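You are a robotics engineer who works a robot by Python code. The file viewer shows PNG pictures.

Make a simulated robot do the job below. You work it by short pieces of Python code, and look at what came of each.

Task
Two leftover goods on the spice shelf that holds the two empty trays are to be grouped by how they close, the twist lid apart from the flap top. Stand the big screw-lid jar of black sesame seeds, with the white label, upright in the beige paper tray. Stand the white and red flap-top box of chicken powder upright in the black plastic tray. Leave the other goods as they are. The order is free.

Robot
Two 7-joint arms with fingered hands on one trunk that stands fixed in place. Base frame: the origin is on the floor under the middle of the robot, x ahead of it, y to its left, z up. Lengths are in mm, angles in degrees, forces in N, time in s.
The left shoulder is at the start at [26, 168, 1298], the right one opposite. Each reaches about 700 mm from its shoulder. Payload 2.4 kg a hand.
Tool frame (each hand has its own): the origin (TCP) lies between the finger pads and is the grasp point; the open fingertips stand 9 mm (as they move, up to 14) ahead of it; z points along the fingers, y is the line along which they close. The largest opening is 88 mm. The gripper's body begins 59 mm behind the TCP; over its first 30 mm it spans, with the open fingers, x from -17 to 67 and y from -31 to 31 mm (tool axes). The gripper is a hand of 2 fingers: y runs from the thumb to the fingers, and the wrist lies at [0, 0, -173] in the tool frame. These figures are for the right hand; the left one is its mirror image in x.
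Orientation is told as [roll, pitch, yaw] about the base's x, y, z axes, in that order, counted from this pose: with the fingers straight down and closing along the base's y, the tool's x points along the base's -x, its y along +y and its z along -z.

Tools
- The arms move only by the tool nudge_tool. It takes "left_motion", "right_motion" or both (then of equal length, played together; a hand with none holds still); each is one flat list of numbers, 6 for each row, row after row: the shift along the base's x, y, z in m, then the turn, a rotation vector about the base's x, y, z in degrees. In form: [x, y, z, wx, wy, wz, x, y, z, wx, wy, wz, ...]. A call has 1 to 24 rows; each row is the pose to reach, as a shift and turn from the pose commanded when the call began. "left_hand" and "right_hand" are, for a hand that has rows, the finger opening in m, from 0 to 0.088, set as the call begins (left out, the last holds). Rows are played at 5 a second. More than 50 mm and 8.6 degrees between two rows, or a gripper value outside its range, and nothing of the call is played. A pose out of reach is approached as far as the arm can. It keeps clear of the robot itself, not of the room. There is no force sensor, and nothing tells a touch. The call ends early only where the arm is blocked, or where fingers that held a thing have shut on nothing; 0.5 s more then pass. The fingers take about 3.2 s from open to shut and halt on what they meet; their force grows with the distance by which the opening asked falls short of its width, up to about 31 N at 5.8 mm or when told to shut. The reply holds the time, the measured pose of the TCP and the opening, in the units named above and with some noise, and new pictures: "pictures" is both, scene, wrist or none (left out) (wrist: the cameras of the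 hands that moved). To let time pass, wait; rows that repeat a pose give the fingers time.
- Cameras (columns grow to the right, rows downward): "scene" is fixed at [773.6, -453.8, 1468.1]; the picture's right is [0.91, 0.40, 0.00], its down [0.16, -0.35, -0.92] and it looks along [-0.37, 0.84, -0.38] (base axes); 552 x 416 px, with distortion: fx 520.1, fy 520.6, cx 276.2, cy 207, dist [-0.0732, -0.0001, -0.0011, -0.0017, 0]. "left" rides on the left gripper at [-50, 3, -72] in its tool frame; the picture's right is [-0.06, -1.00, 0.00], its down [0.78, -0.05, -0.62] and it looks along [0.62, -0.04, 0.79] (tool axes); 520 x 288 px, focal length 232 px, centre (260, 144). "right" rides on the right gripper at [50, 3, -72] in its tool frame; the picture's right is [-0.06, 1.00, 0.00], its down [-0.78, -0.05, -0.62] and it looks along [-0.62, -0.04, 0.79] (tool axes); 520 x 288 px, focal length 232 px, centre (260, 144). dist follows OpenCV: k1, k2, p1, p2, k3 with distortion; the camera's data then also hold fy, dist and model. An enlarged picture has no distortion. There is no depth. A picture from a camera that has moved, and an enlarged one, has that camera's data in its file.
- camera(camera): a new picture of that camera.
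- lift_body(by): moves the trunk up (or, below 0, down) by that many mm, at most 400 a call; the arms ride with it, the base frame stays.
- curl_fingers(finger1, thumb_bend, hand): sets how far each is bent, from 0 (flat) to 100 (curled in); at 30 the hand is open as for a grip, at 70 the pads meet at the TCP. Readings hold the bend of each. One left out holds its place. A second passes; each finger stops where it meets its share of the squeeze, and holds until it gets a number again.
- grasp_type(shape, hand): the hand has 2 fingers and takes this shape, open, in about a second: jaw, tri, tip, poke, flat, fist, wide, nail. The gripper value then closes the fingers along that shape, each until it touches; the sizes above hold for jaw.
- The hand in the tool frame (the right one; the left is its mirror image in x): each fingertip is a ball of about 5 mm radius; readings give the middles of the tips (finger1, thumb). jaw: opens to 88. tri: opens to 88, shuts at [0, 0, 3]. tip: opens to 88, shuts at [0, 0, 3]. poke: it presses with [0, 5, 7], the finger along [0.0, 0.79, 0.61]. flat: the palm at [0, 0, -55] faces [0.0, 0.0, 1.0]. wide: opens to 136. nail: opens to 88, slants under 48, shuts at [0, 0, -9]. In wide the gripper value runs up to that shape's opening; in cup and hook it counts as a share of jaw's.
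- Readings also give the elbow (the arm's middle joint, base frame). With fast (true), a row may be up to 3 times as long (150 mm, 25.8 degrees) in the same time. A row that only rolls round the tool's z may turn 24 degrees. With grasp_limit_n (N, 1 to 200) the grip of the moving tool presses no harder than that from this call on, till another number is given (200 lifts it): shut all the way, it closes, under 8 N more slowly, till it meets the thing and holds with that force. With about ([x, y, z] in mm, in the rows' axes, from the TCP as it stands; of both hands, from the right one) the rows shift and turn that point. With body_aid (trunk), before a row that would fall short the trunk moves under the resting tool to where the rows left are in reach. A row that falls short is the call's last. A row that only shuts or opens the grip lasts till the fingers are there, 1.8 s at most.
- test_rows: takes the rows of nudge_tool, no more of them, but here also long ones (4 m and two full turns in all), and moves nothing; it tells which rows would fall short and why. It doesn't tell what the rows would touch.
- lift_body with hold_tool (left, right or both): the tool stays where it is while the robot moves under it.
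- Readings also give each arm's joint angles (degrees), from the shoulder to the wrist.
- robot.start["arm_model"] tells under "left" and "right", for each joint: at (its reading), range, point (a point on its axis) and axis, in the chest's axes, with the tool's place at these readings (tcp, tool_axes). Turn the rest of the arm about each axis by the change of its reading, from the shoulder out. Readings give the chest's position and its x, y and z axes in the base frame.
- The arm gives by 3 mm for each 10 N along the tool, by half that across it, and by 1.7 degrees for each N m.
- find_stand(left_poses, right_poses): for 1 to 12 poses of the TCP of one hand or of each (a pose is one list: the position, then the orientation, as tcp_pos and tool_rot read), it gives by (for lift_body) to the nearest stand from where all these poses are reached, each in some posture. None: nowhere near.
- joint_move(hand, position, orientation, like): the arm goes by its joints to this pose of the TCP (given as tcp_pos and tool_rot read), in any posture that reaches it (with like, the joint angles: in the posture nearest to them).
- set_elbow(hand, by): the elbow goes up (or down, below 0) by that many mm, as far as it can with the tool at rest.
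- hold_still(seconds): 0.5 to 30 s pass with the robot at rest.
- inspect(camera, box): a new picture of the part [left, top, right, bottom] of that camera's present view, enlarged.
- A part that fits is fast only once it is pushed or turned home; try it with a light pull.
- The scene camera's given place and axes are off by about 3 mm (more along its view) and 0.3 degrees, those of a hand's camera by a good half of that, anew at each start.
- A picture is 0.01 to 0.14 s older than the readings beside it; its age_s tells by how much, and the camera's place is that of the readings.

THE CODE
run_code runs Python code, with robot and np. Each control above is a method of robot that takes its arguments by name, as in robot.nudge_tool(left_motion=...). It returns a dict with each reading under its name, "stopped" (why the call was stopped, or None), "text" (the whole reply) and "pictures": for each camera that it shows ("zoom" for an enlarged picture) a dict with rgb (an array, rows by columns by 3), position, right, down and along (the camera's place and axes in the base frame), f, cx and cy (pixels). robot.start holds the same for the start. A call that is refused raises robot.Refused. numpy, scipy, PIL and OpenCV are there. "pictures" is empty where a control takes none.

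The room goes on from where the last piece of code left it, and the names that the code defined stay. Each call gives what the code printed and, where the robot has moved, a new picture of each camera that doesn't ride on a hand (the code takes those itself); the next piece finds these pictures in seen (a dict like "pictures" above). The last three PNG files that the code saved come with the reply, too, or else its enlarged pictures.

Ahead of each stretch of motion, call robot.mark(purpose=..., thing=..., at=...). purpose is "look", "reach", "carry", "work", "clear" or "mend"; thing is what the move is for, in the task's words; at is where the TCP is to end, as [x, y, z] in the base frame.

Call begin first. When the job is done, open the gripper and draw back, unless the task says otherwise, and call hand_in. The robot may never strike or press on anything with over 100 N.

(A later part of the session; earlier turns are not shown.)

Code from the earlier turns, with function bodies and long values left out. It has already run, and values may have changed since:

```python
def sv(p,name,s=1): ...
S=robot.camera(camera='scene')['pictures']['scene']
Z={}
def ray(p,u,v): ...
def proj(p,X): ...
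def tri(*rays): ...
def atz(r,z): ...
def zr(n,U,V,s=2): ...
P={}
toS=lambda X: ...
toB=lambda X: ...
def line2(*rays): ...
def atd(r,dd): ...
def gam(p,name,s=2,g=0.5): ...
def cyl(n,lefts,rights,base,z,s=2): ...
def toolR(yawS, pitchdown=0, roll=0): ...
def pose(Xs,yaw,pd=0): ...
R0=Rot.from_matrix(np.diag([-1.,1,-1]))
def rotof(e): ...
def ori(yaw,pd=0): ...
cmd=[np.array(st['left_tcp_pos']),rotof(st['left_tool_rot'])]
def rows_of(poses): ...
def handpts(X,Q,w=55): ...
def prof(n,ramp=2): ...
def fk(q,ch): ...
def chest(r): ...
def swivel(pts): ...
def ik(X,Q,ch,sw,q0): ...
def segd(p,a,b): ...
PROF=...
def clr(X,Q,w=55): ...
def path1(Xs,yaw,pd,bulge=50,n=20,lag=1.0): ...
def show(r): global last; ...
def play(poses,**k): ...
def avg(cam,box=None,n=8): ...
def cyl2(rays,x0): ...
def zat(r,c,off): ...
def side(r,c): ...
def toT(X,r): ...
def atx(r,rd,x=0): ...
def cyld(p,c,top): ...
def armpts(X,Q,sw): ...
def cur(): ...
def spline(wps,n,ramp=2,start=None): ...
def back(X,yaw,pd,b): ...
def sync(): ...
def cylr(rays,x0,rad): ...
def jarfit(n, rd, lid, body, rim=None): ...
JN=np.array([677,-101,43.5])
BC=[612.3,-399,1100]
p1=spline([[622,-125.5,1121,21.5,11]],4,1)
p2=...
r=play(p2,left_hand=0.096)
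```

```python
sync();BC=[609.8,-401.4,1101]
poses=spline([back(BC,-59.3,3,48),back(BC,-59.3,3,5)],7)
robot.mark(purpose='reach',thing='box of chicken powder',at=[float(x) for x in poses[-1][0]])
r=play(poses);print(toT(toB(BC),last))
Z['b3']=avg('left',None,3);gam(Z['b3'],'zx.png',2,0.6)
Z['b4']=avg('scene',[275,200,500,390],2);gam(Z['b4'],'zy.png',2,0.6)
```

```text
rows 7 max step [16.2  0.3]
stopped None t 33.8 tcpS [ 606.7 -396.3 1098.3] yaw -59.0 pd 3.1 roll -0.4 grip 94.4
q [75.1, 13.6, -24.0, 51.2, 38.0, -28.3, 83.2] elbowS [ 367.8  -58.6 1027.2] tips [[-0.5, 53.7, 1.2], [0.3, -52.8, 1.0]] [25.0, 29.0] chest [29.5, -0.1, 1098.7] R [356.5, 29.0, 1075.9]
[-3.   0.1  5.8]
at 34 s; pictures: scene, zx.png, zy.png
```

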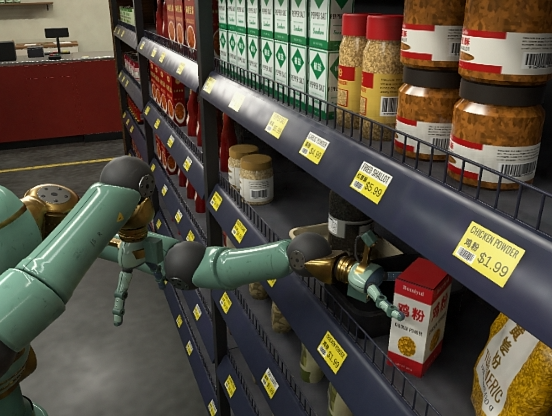

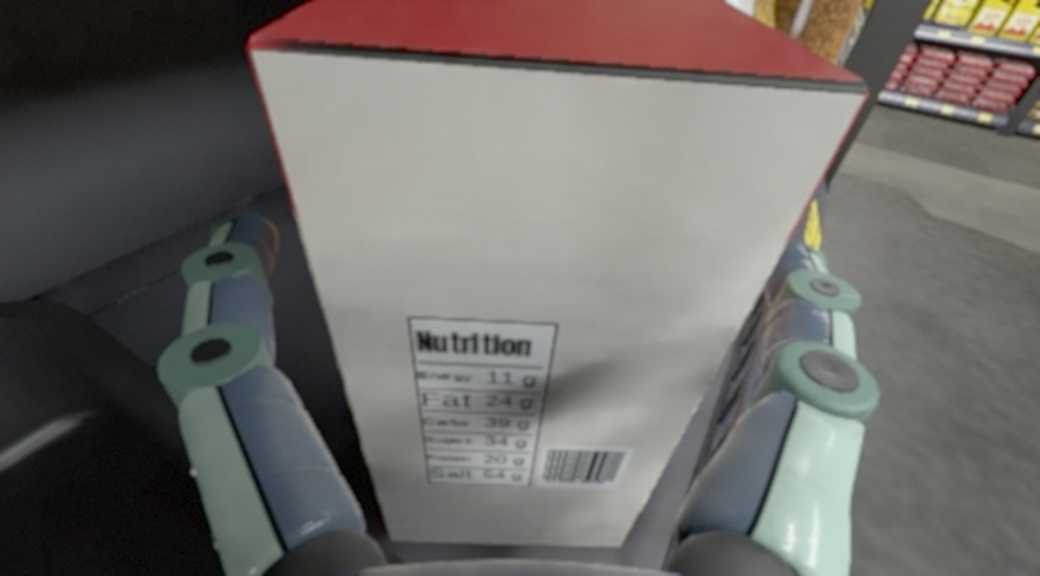

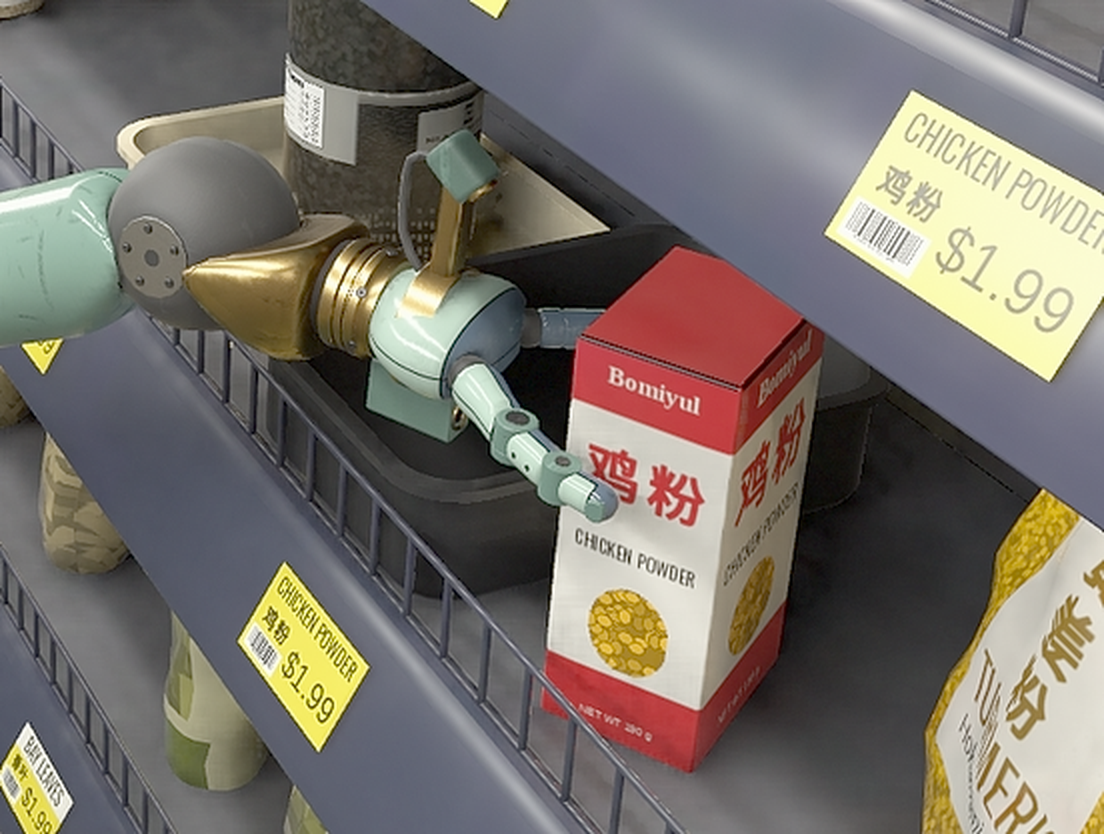

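```python
cs=[toT(tri(zr('b1',*a),zr('b3',*b))[0],last) for a,b in [((688,19),(868,93)),((421,0),(249,49)),((601,361),(624,548))]];print(cs)
if abs(cs[0][1]+cs[1][1])/2<4.5:
    r=robot.nudge_tool(left_motion=[0]*6,left_hand=0.0,grasp_limit_n=20);show(r)
    Z['b5']=avg('left',None,3);gam(Z['b5'],'zx.png',2,0.6)
    Z['b6']=avg('scene',[275,200,500,390],2);gam(Z['b6'],'zy.png',2,0.6)
```

```text
[array([-38.5, -33.7, -17.8]), array([-38.1,  33.9, -13.2]), array([ 95. , -35.2,  -8.5])]
stopped None t 36.1 tcpS [ 606.5 -395.8 1099.8] yaw -59.0 pd 3.1 roll -0.3 grip 62.1
q [75.1, 13.6, -23.9, 51.5, 37.7, -28.5, 83.5] elbowS [ 367.8  -58.6 1027.2] tips [[-0.3, 36.0, 3.7], [-0.3, -37.0, 3.4]] [42.0, 42.0] chest [29.5, -0.1, 1098.7] R [356.5, 28.9, 1075.8]
at 36 s; pictures: scene, zx.png, zy.png
```

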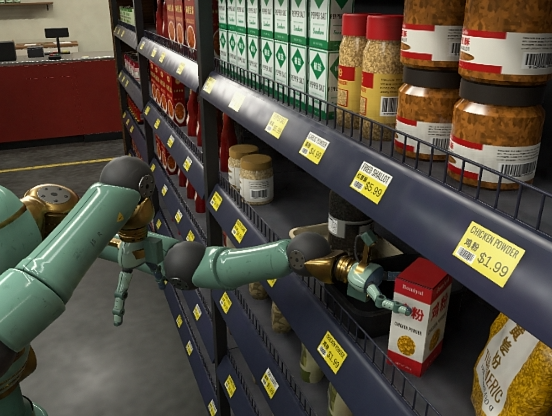

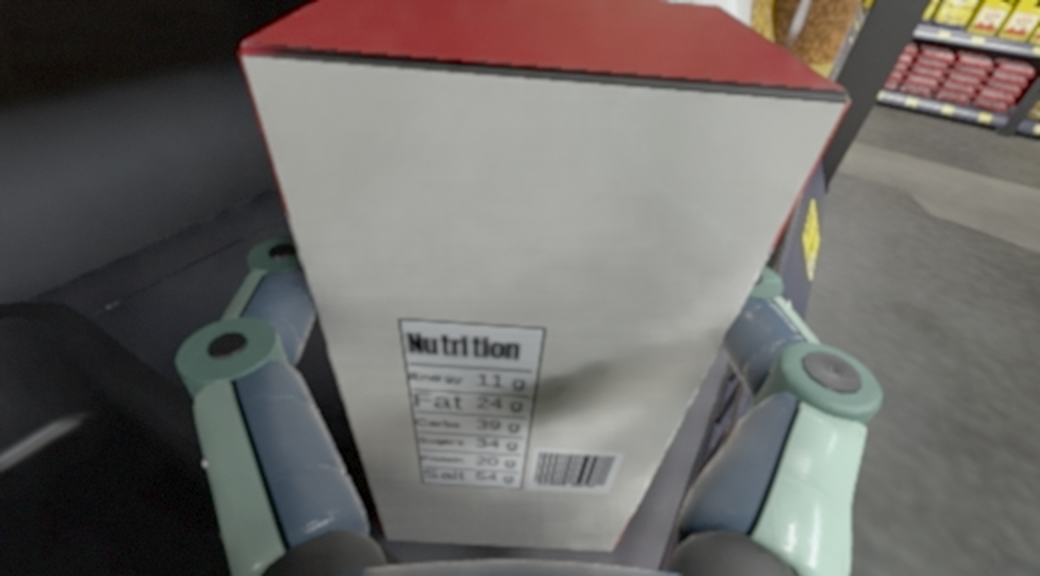

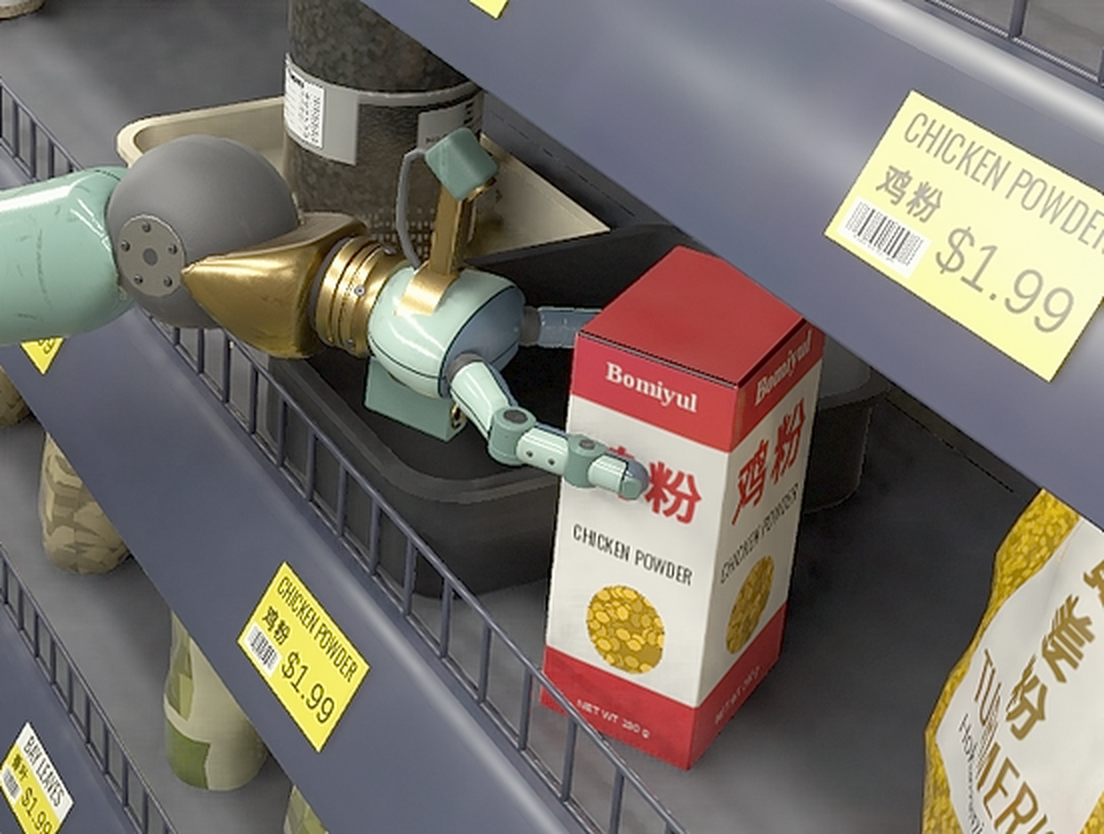

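```python
sync();g1=cur();print(g1)
poses=spline([g1+[2,-4,20,0,0],g1+[5,-5,63,0,0]],8)
robot.mark(purpose='carry',thing='box of chicken powder',at=[float(x) for x in toB([640,-281,1105])])
r=play(poses)
Z['b7']=avg('left',None,3);gam(Z['b7'],'zx.png',2,0.6)
Z['b8']=avg('scene',[275,200,500,390],2);gam(Z['b8'],'zy.png',2,0.6)
```

```text
[ 606.5 -395.8 1099.8  -59.     3.1]
rows 8 max step [10.6  0.3]
stopped None t 38.8 tcpS [ 612.2 -401.5 1161.8] yaw -59.5 pd 3.0 roll 0.1 grip 62.0
q [86.0, 11.6, -24.1, 42.6, 41.2, -31.9, 79.6] elbowS [ 372.   -72.2 1077.9] tips [[-0.3, 36.0, 3.7], [-0.3, -37.0, 3.4]] [42.0, 42.0] chest [30.7, 0.6, 1097.0] R [356.6, 29.0, 1075.8]
at 39 s; pictures: scene, zx.png, zy.png
```

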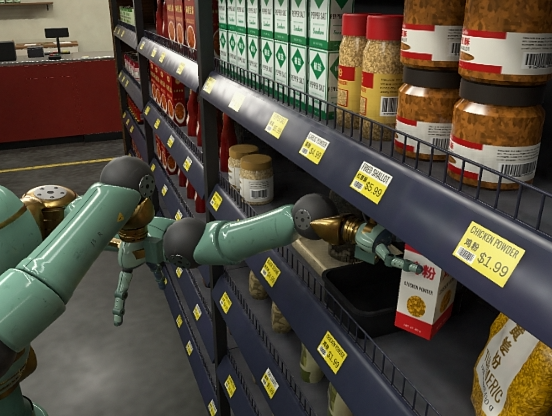

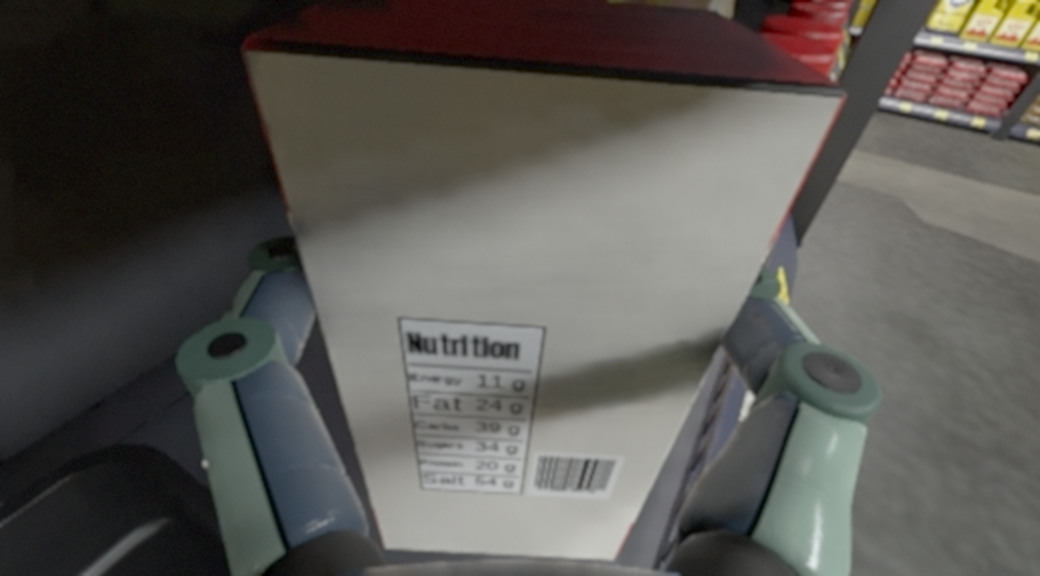

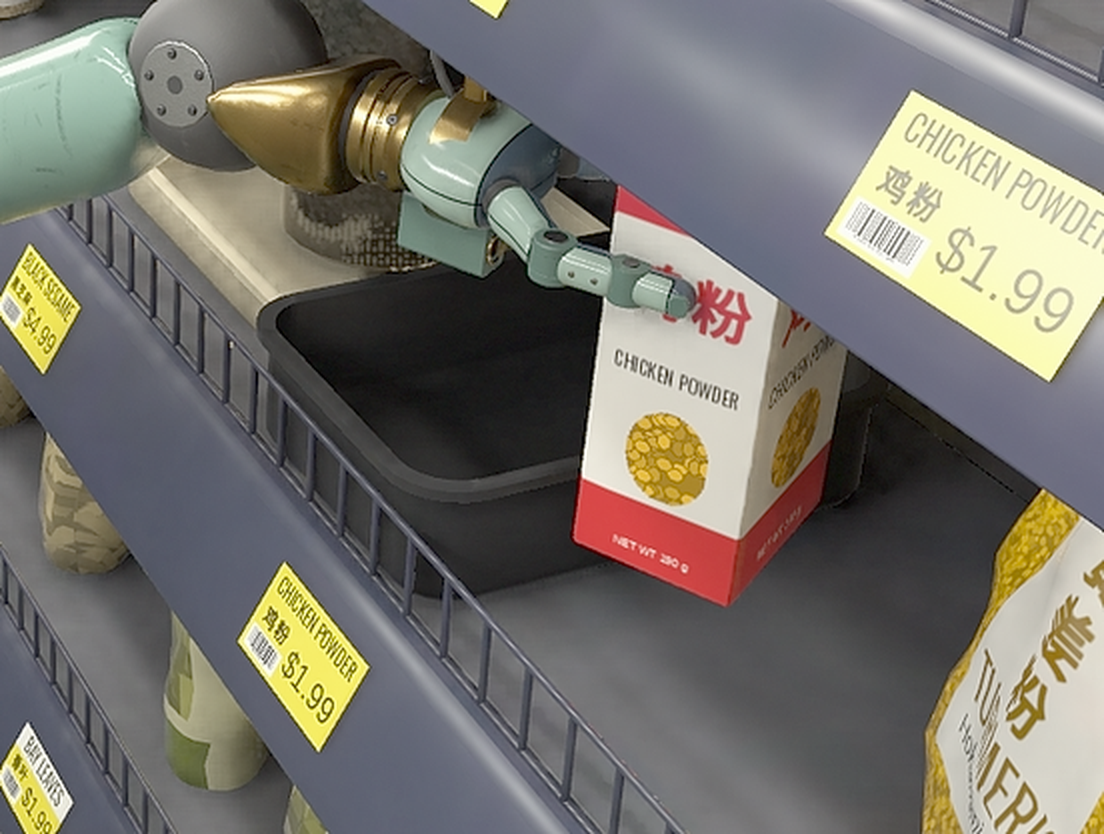

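```python
X,e=tri(zr('b7',616,558),zr('b8',572,541));print('base corner',toS(X),e)
assert toS(X)[2]>1060
poses=spline([[622,-350,1164,-52,1.6],[635,-286,1163,-42,1.6],[637,-277,1145,-40,1.6],[637,-277,1106,-40,1.6]],16,4)
print([round(clr(*p,46)) for p in poses]);print([toS(p[0])[1:] for p in poses]);print(min(cyld(p,JN,1178)-r for X,Q in poses for p,r in handpts(X,Q,55)))
r=play(poses)
Z['b9']=avg('left',None,3);gam(Z['b9'],'zx.png',2,0.6)
Z['b10']=avg('scene',[275,200,500,390],2);gam(Z['b10'],'zy.png',2,0.5)
```

```text
base corner [ 573.1 -401.4 1067.6] [1.8, 1.8]
[17, 17, 17, 17, 17, 18, 18, 18, 18, 19, 28, 44, 55, 46, 40, 37]
[array([-398. , 1162.9]), array([-392.3, 1163.1]), array([-383.7, 1163.4]), array([-372.4, 1163.7]), array([-358.2, 1164. ]), array([-344., 1164.]), array([-328.5, 1163.9]), array([-312.9, 1163.8]), array([-298.7, 1163.5]), array([-287.5, 1163.1]), array([-278.9, 1153.6]), array([-277. , 1137.9]), array([-277. , 1125.7]), array([-277. , 1116.1]), array([-277. , 1109.4]), array([-277., 1106.])]
76.34586600029161
rows 16 max step [15.9  2.3]
stopped None t 42.9 tcpS [ 637.3 -277.7 1105.4] yaw -40.5 pd 1.8 roll -0.0 grip 62.0
q [60.3, 24.8, -16.0, 81.3, 9.1, -44.0, 110.7] elbowS [382.7   8.6 975.5] tips [[-0.3, 36.0, 3.7], [-0.3, -37.0, 3.4]] [42.0, 42.0] chest [30.4, 1.0, 1097.1] R [356.6, 29.4, 1075.8]
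at 43 s; pictures: scene, zx.png, zy.png
```

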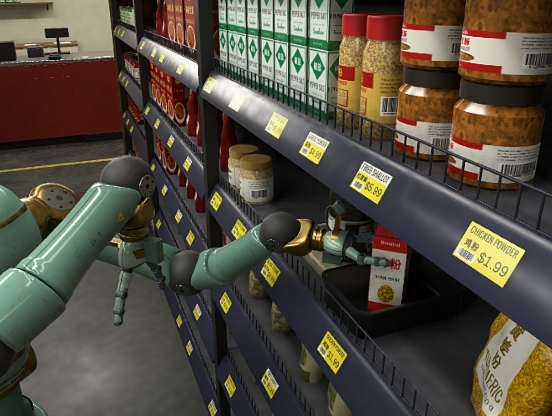

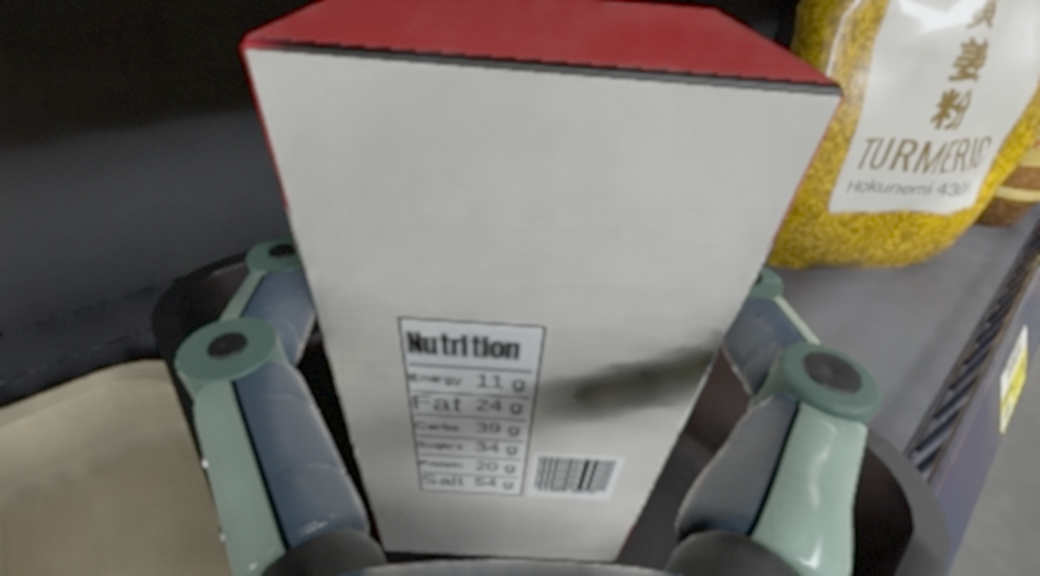

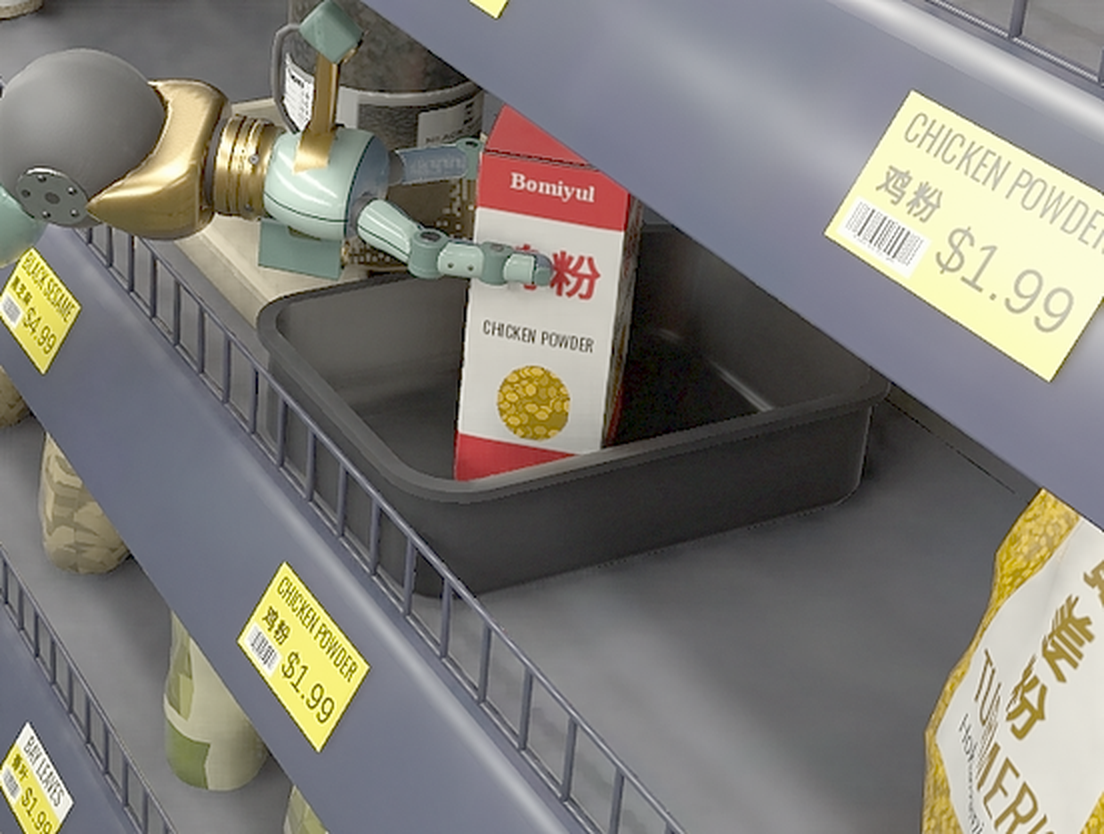

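```python
robot.mark(purpose='clear',thing='box of chicken powder',at=[float(x) for x in toB([455,-150,1125])])
r=robot.nudge_tool(left_motion=[0]*6,left_hand=0.098);show(r)
Z['b11']=avg('left',None,3);gam(Z['b11'],'zx.png',2,0.6)
Z['b12']=avg('scene',[275,200,500,390],2);gam(Z['b12'],'zy.png',2,0.5)
c0=cur()
poses=spline([back(c0[:3],-40,1.6,55)+[0,0,5,0,0],[470,-150,1130,-40,1.6]],10)
for X,Q in poses:
    ap,q,c=armpts(X,Q,25);print(toS(X),round(clr(X,Q,61)),q, X+(Q*R0).apply([0,-60,0]))
print(robot.test_rows(left_motion=rows_of(poses))['text'])
```

```text
stopped None t 44.4 tcpS [ 636.2 -277.5 1104.7] yaw -40.6 pd 1.8 roll 0.0 grip 93.5
q [60.3, 24.7, -16.0, 81.3, 8.9, -43.9, 110.7] elbowS [382.7   8.6 975.5] tips [[0.3, 53.5, 1.1], [0.0, -55.5, 1.0]] [23.0, 22.0] chest [28.8, -0.1, 1097.8] R [356.5, 29.3, 1075.8]
[ 630.4 -271.3 1107.1] 35 [ 58.9  23.6 -13.7  82.6   8.2 -44.8 109.1] [ 642.1  196.4 1107.1]
[ 617.1 -259.9 1109.1] 34 [ 56.1  24.5 -12.3  89.    8.2 -48.4 109.5] [ 624.7  195.  1109.1]
[ 596.9 -243.2 1112.2] 38 [ 52.2  25.6 -10.3  97.7   8.3 -53.5 110. ] [ 598.6  192.4 1112.2]
[ 576.3 -227.  1115.3] 49 [ 48.8  26.5  -8.4 105.8   8.5 -58.4 110.5] [ 572.6  189.2 1115.3]
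[ 555.5 -211.  1118.3] 50 [ 45.8  27.2  -6.6 113.4   8.7 -63.2 111. ] [ 546.6  185.7 1118.3]
[ 534.5 -195.3 1121.3] 54 [ 43.1  27.8  -4.9 120.5   9.  -67.9 111.5] [ 520.7  181.9 1121.3]
[ 513.3 -179.9 1124.2] 63 [ 40.8  28.3  -3.2 127.4   9.4 -72.7 112. ] [ 494.7  177.7 1124.2]
[ 491.8 -164.7 1127.1] 76 [ 38.9  28.7  -1.8 134.    9.9 -77.6 112.7] [ 468.9  173.1 1127.1]
[ 477.3 -154.9 1129.1] 87 [ 38.   28.9  -0.9 138.2  10.3 -81.  113.1] [ 451.6  169.8 1129.1]
[ 470. -150. 1130.] 93 [ 37.7  29.   -0.5 140.3  10.5 -82.7 113.4] [ 443.1  168.1 1130. ]
rows 10 max step [26.4  0. ]
every row is in reach
left fingertips at the last pose, as now bent (base frame): [[434.0, 280.0, 1131.0], [444.0, 171.0, 1130.0]]
at 44 s; pictures: scene, zx.png, zy.png
```

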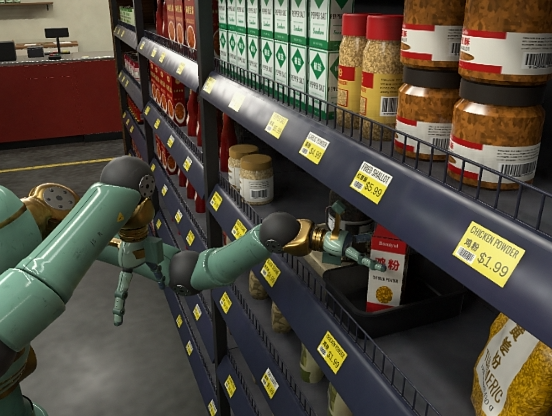

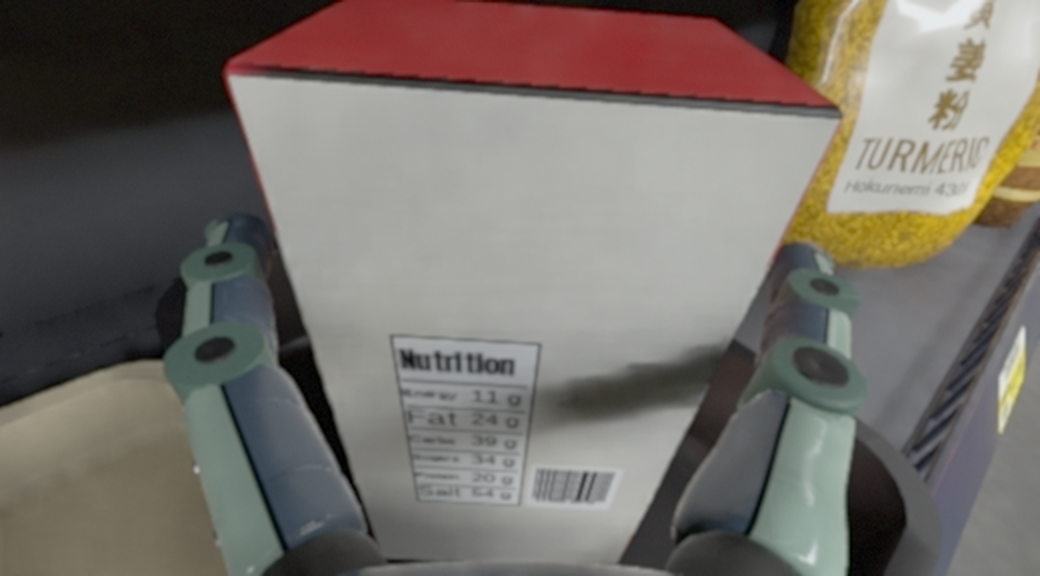

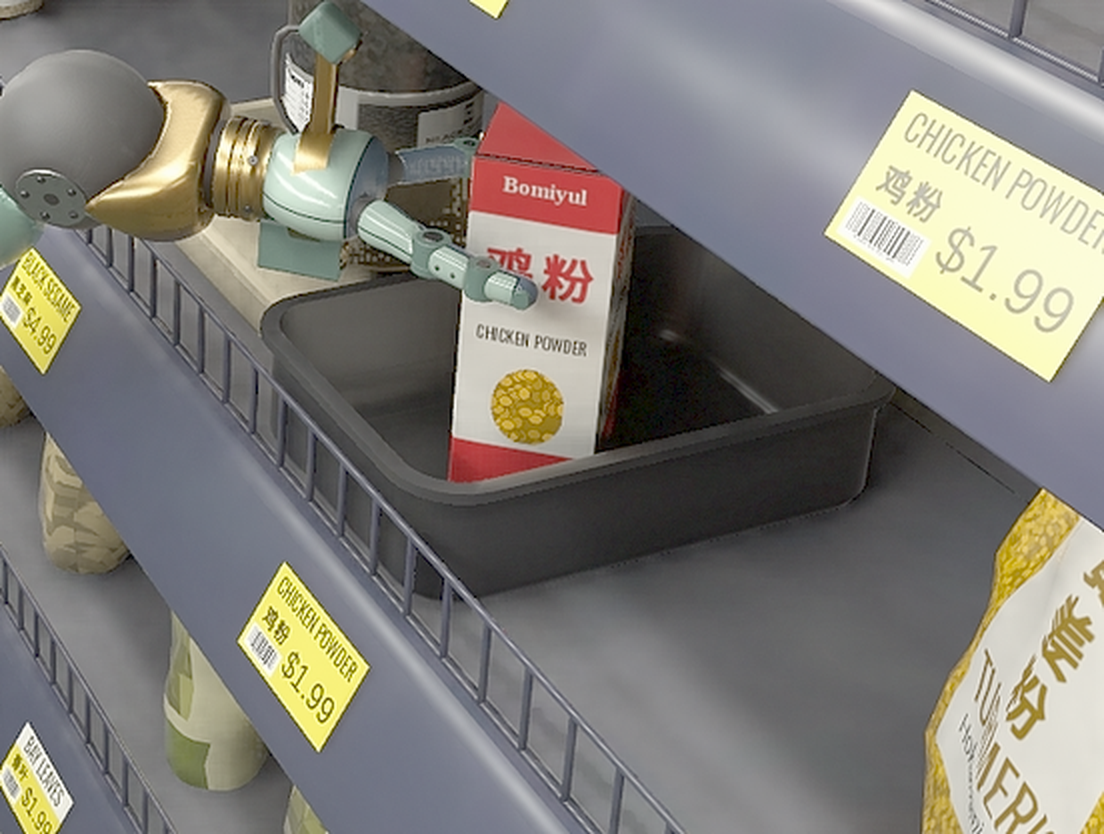

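```python
poses=spline([back(c0[:3],-40,1.6,55)+[0,0,5,0,0],[480,-155,1128,-40,1.6]],10)
robot.mark(purpose='clear',thing='box of chicken powder',at=[float(x) for x in poses[-1][0]])
r=play(poses)
Z['e1']=avg('left',None,4);gam(Z['e1'],'zx.png',2,0.55)
Z['e2']=avg('scene',None,4);gam(Z['e2'],'zy.png',2,0.65)
df=np.abs(Z['e2']['rgb']-S['rgb']).clip(0,85)*3;sv({'rgb':df.astype(np.uint8)},'zd.png',2)
```

```text
rows 10 max step [25.  0.]
stopped None t 46.8 tcpS [ 476.8 -156.  1129.1] yaw -40.6 pd 1.9 roll -0.0 grip 93.5
q [38.4, 35.5, -3.7, 139.2, 12.0, -80.5, 119.8] elbowS [362.   94.5 923.9] tips [[0.3, 53.5, 1.1], [0.0, -55.5, 1.0]] [23.0, 22.0] chest [28.6, 0.7, 1097.7] R [357.1, 28.7, 1076.5]
at 47 s; pictures: scene, zx.png, zy.png, zd.png
```

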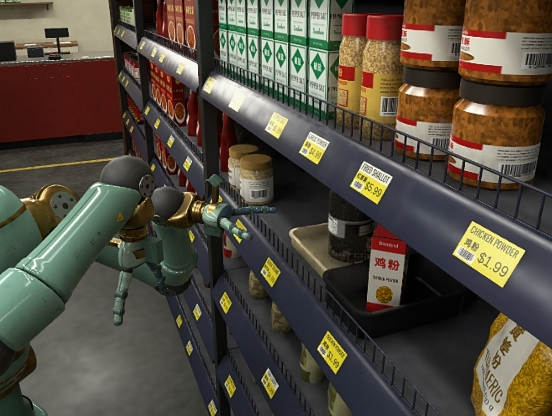

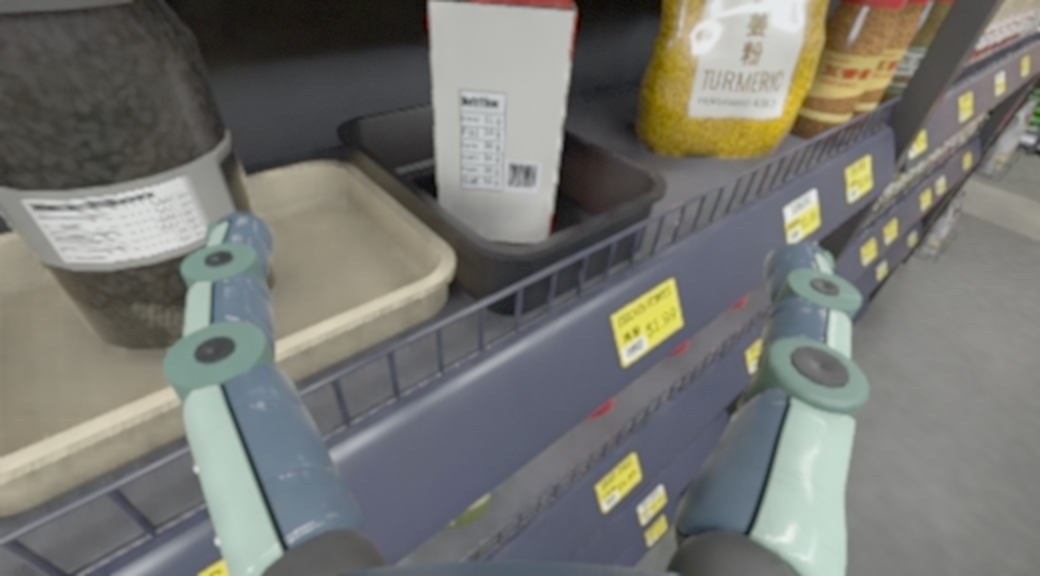

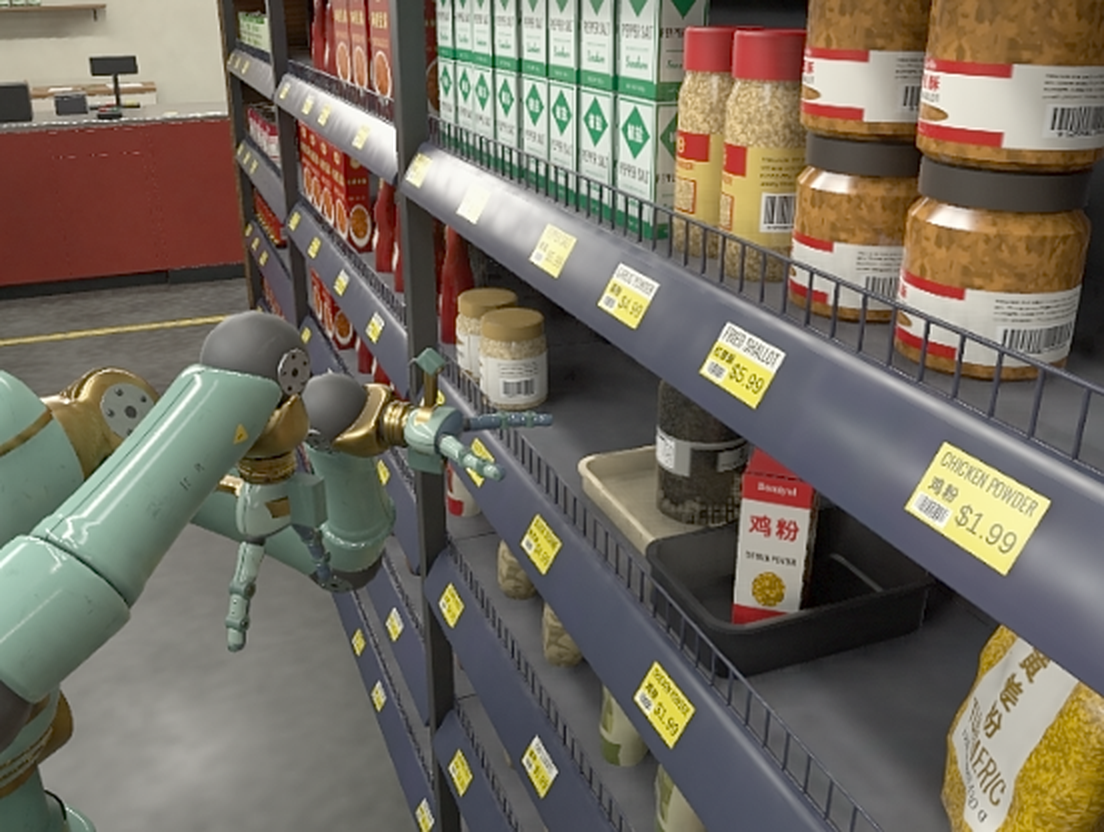

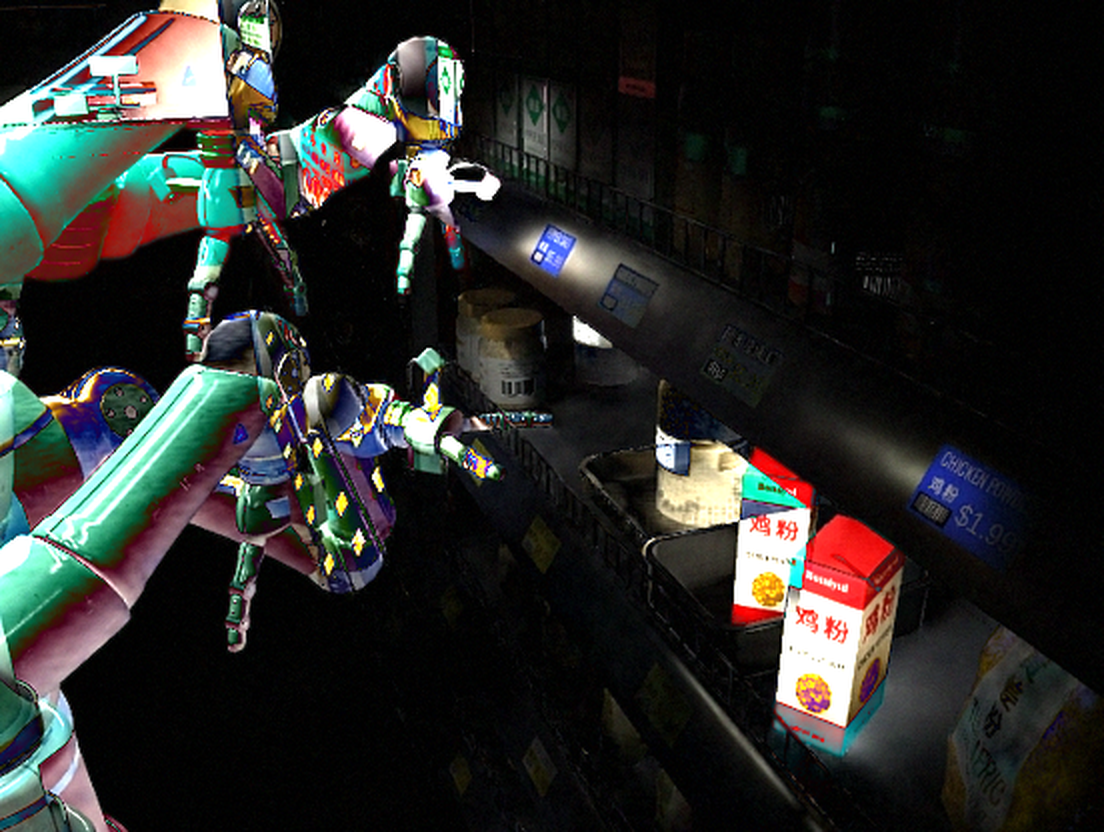

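Request:
hand_in()

```text
Handed in.
```

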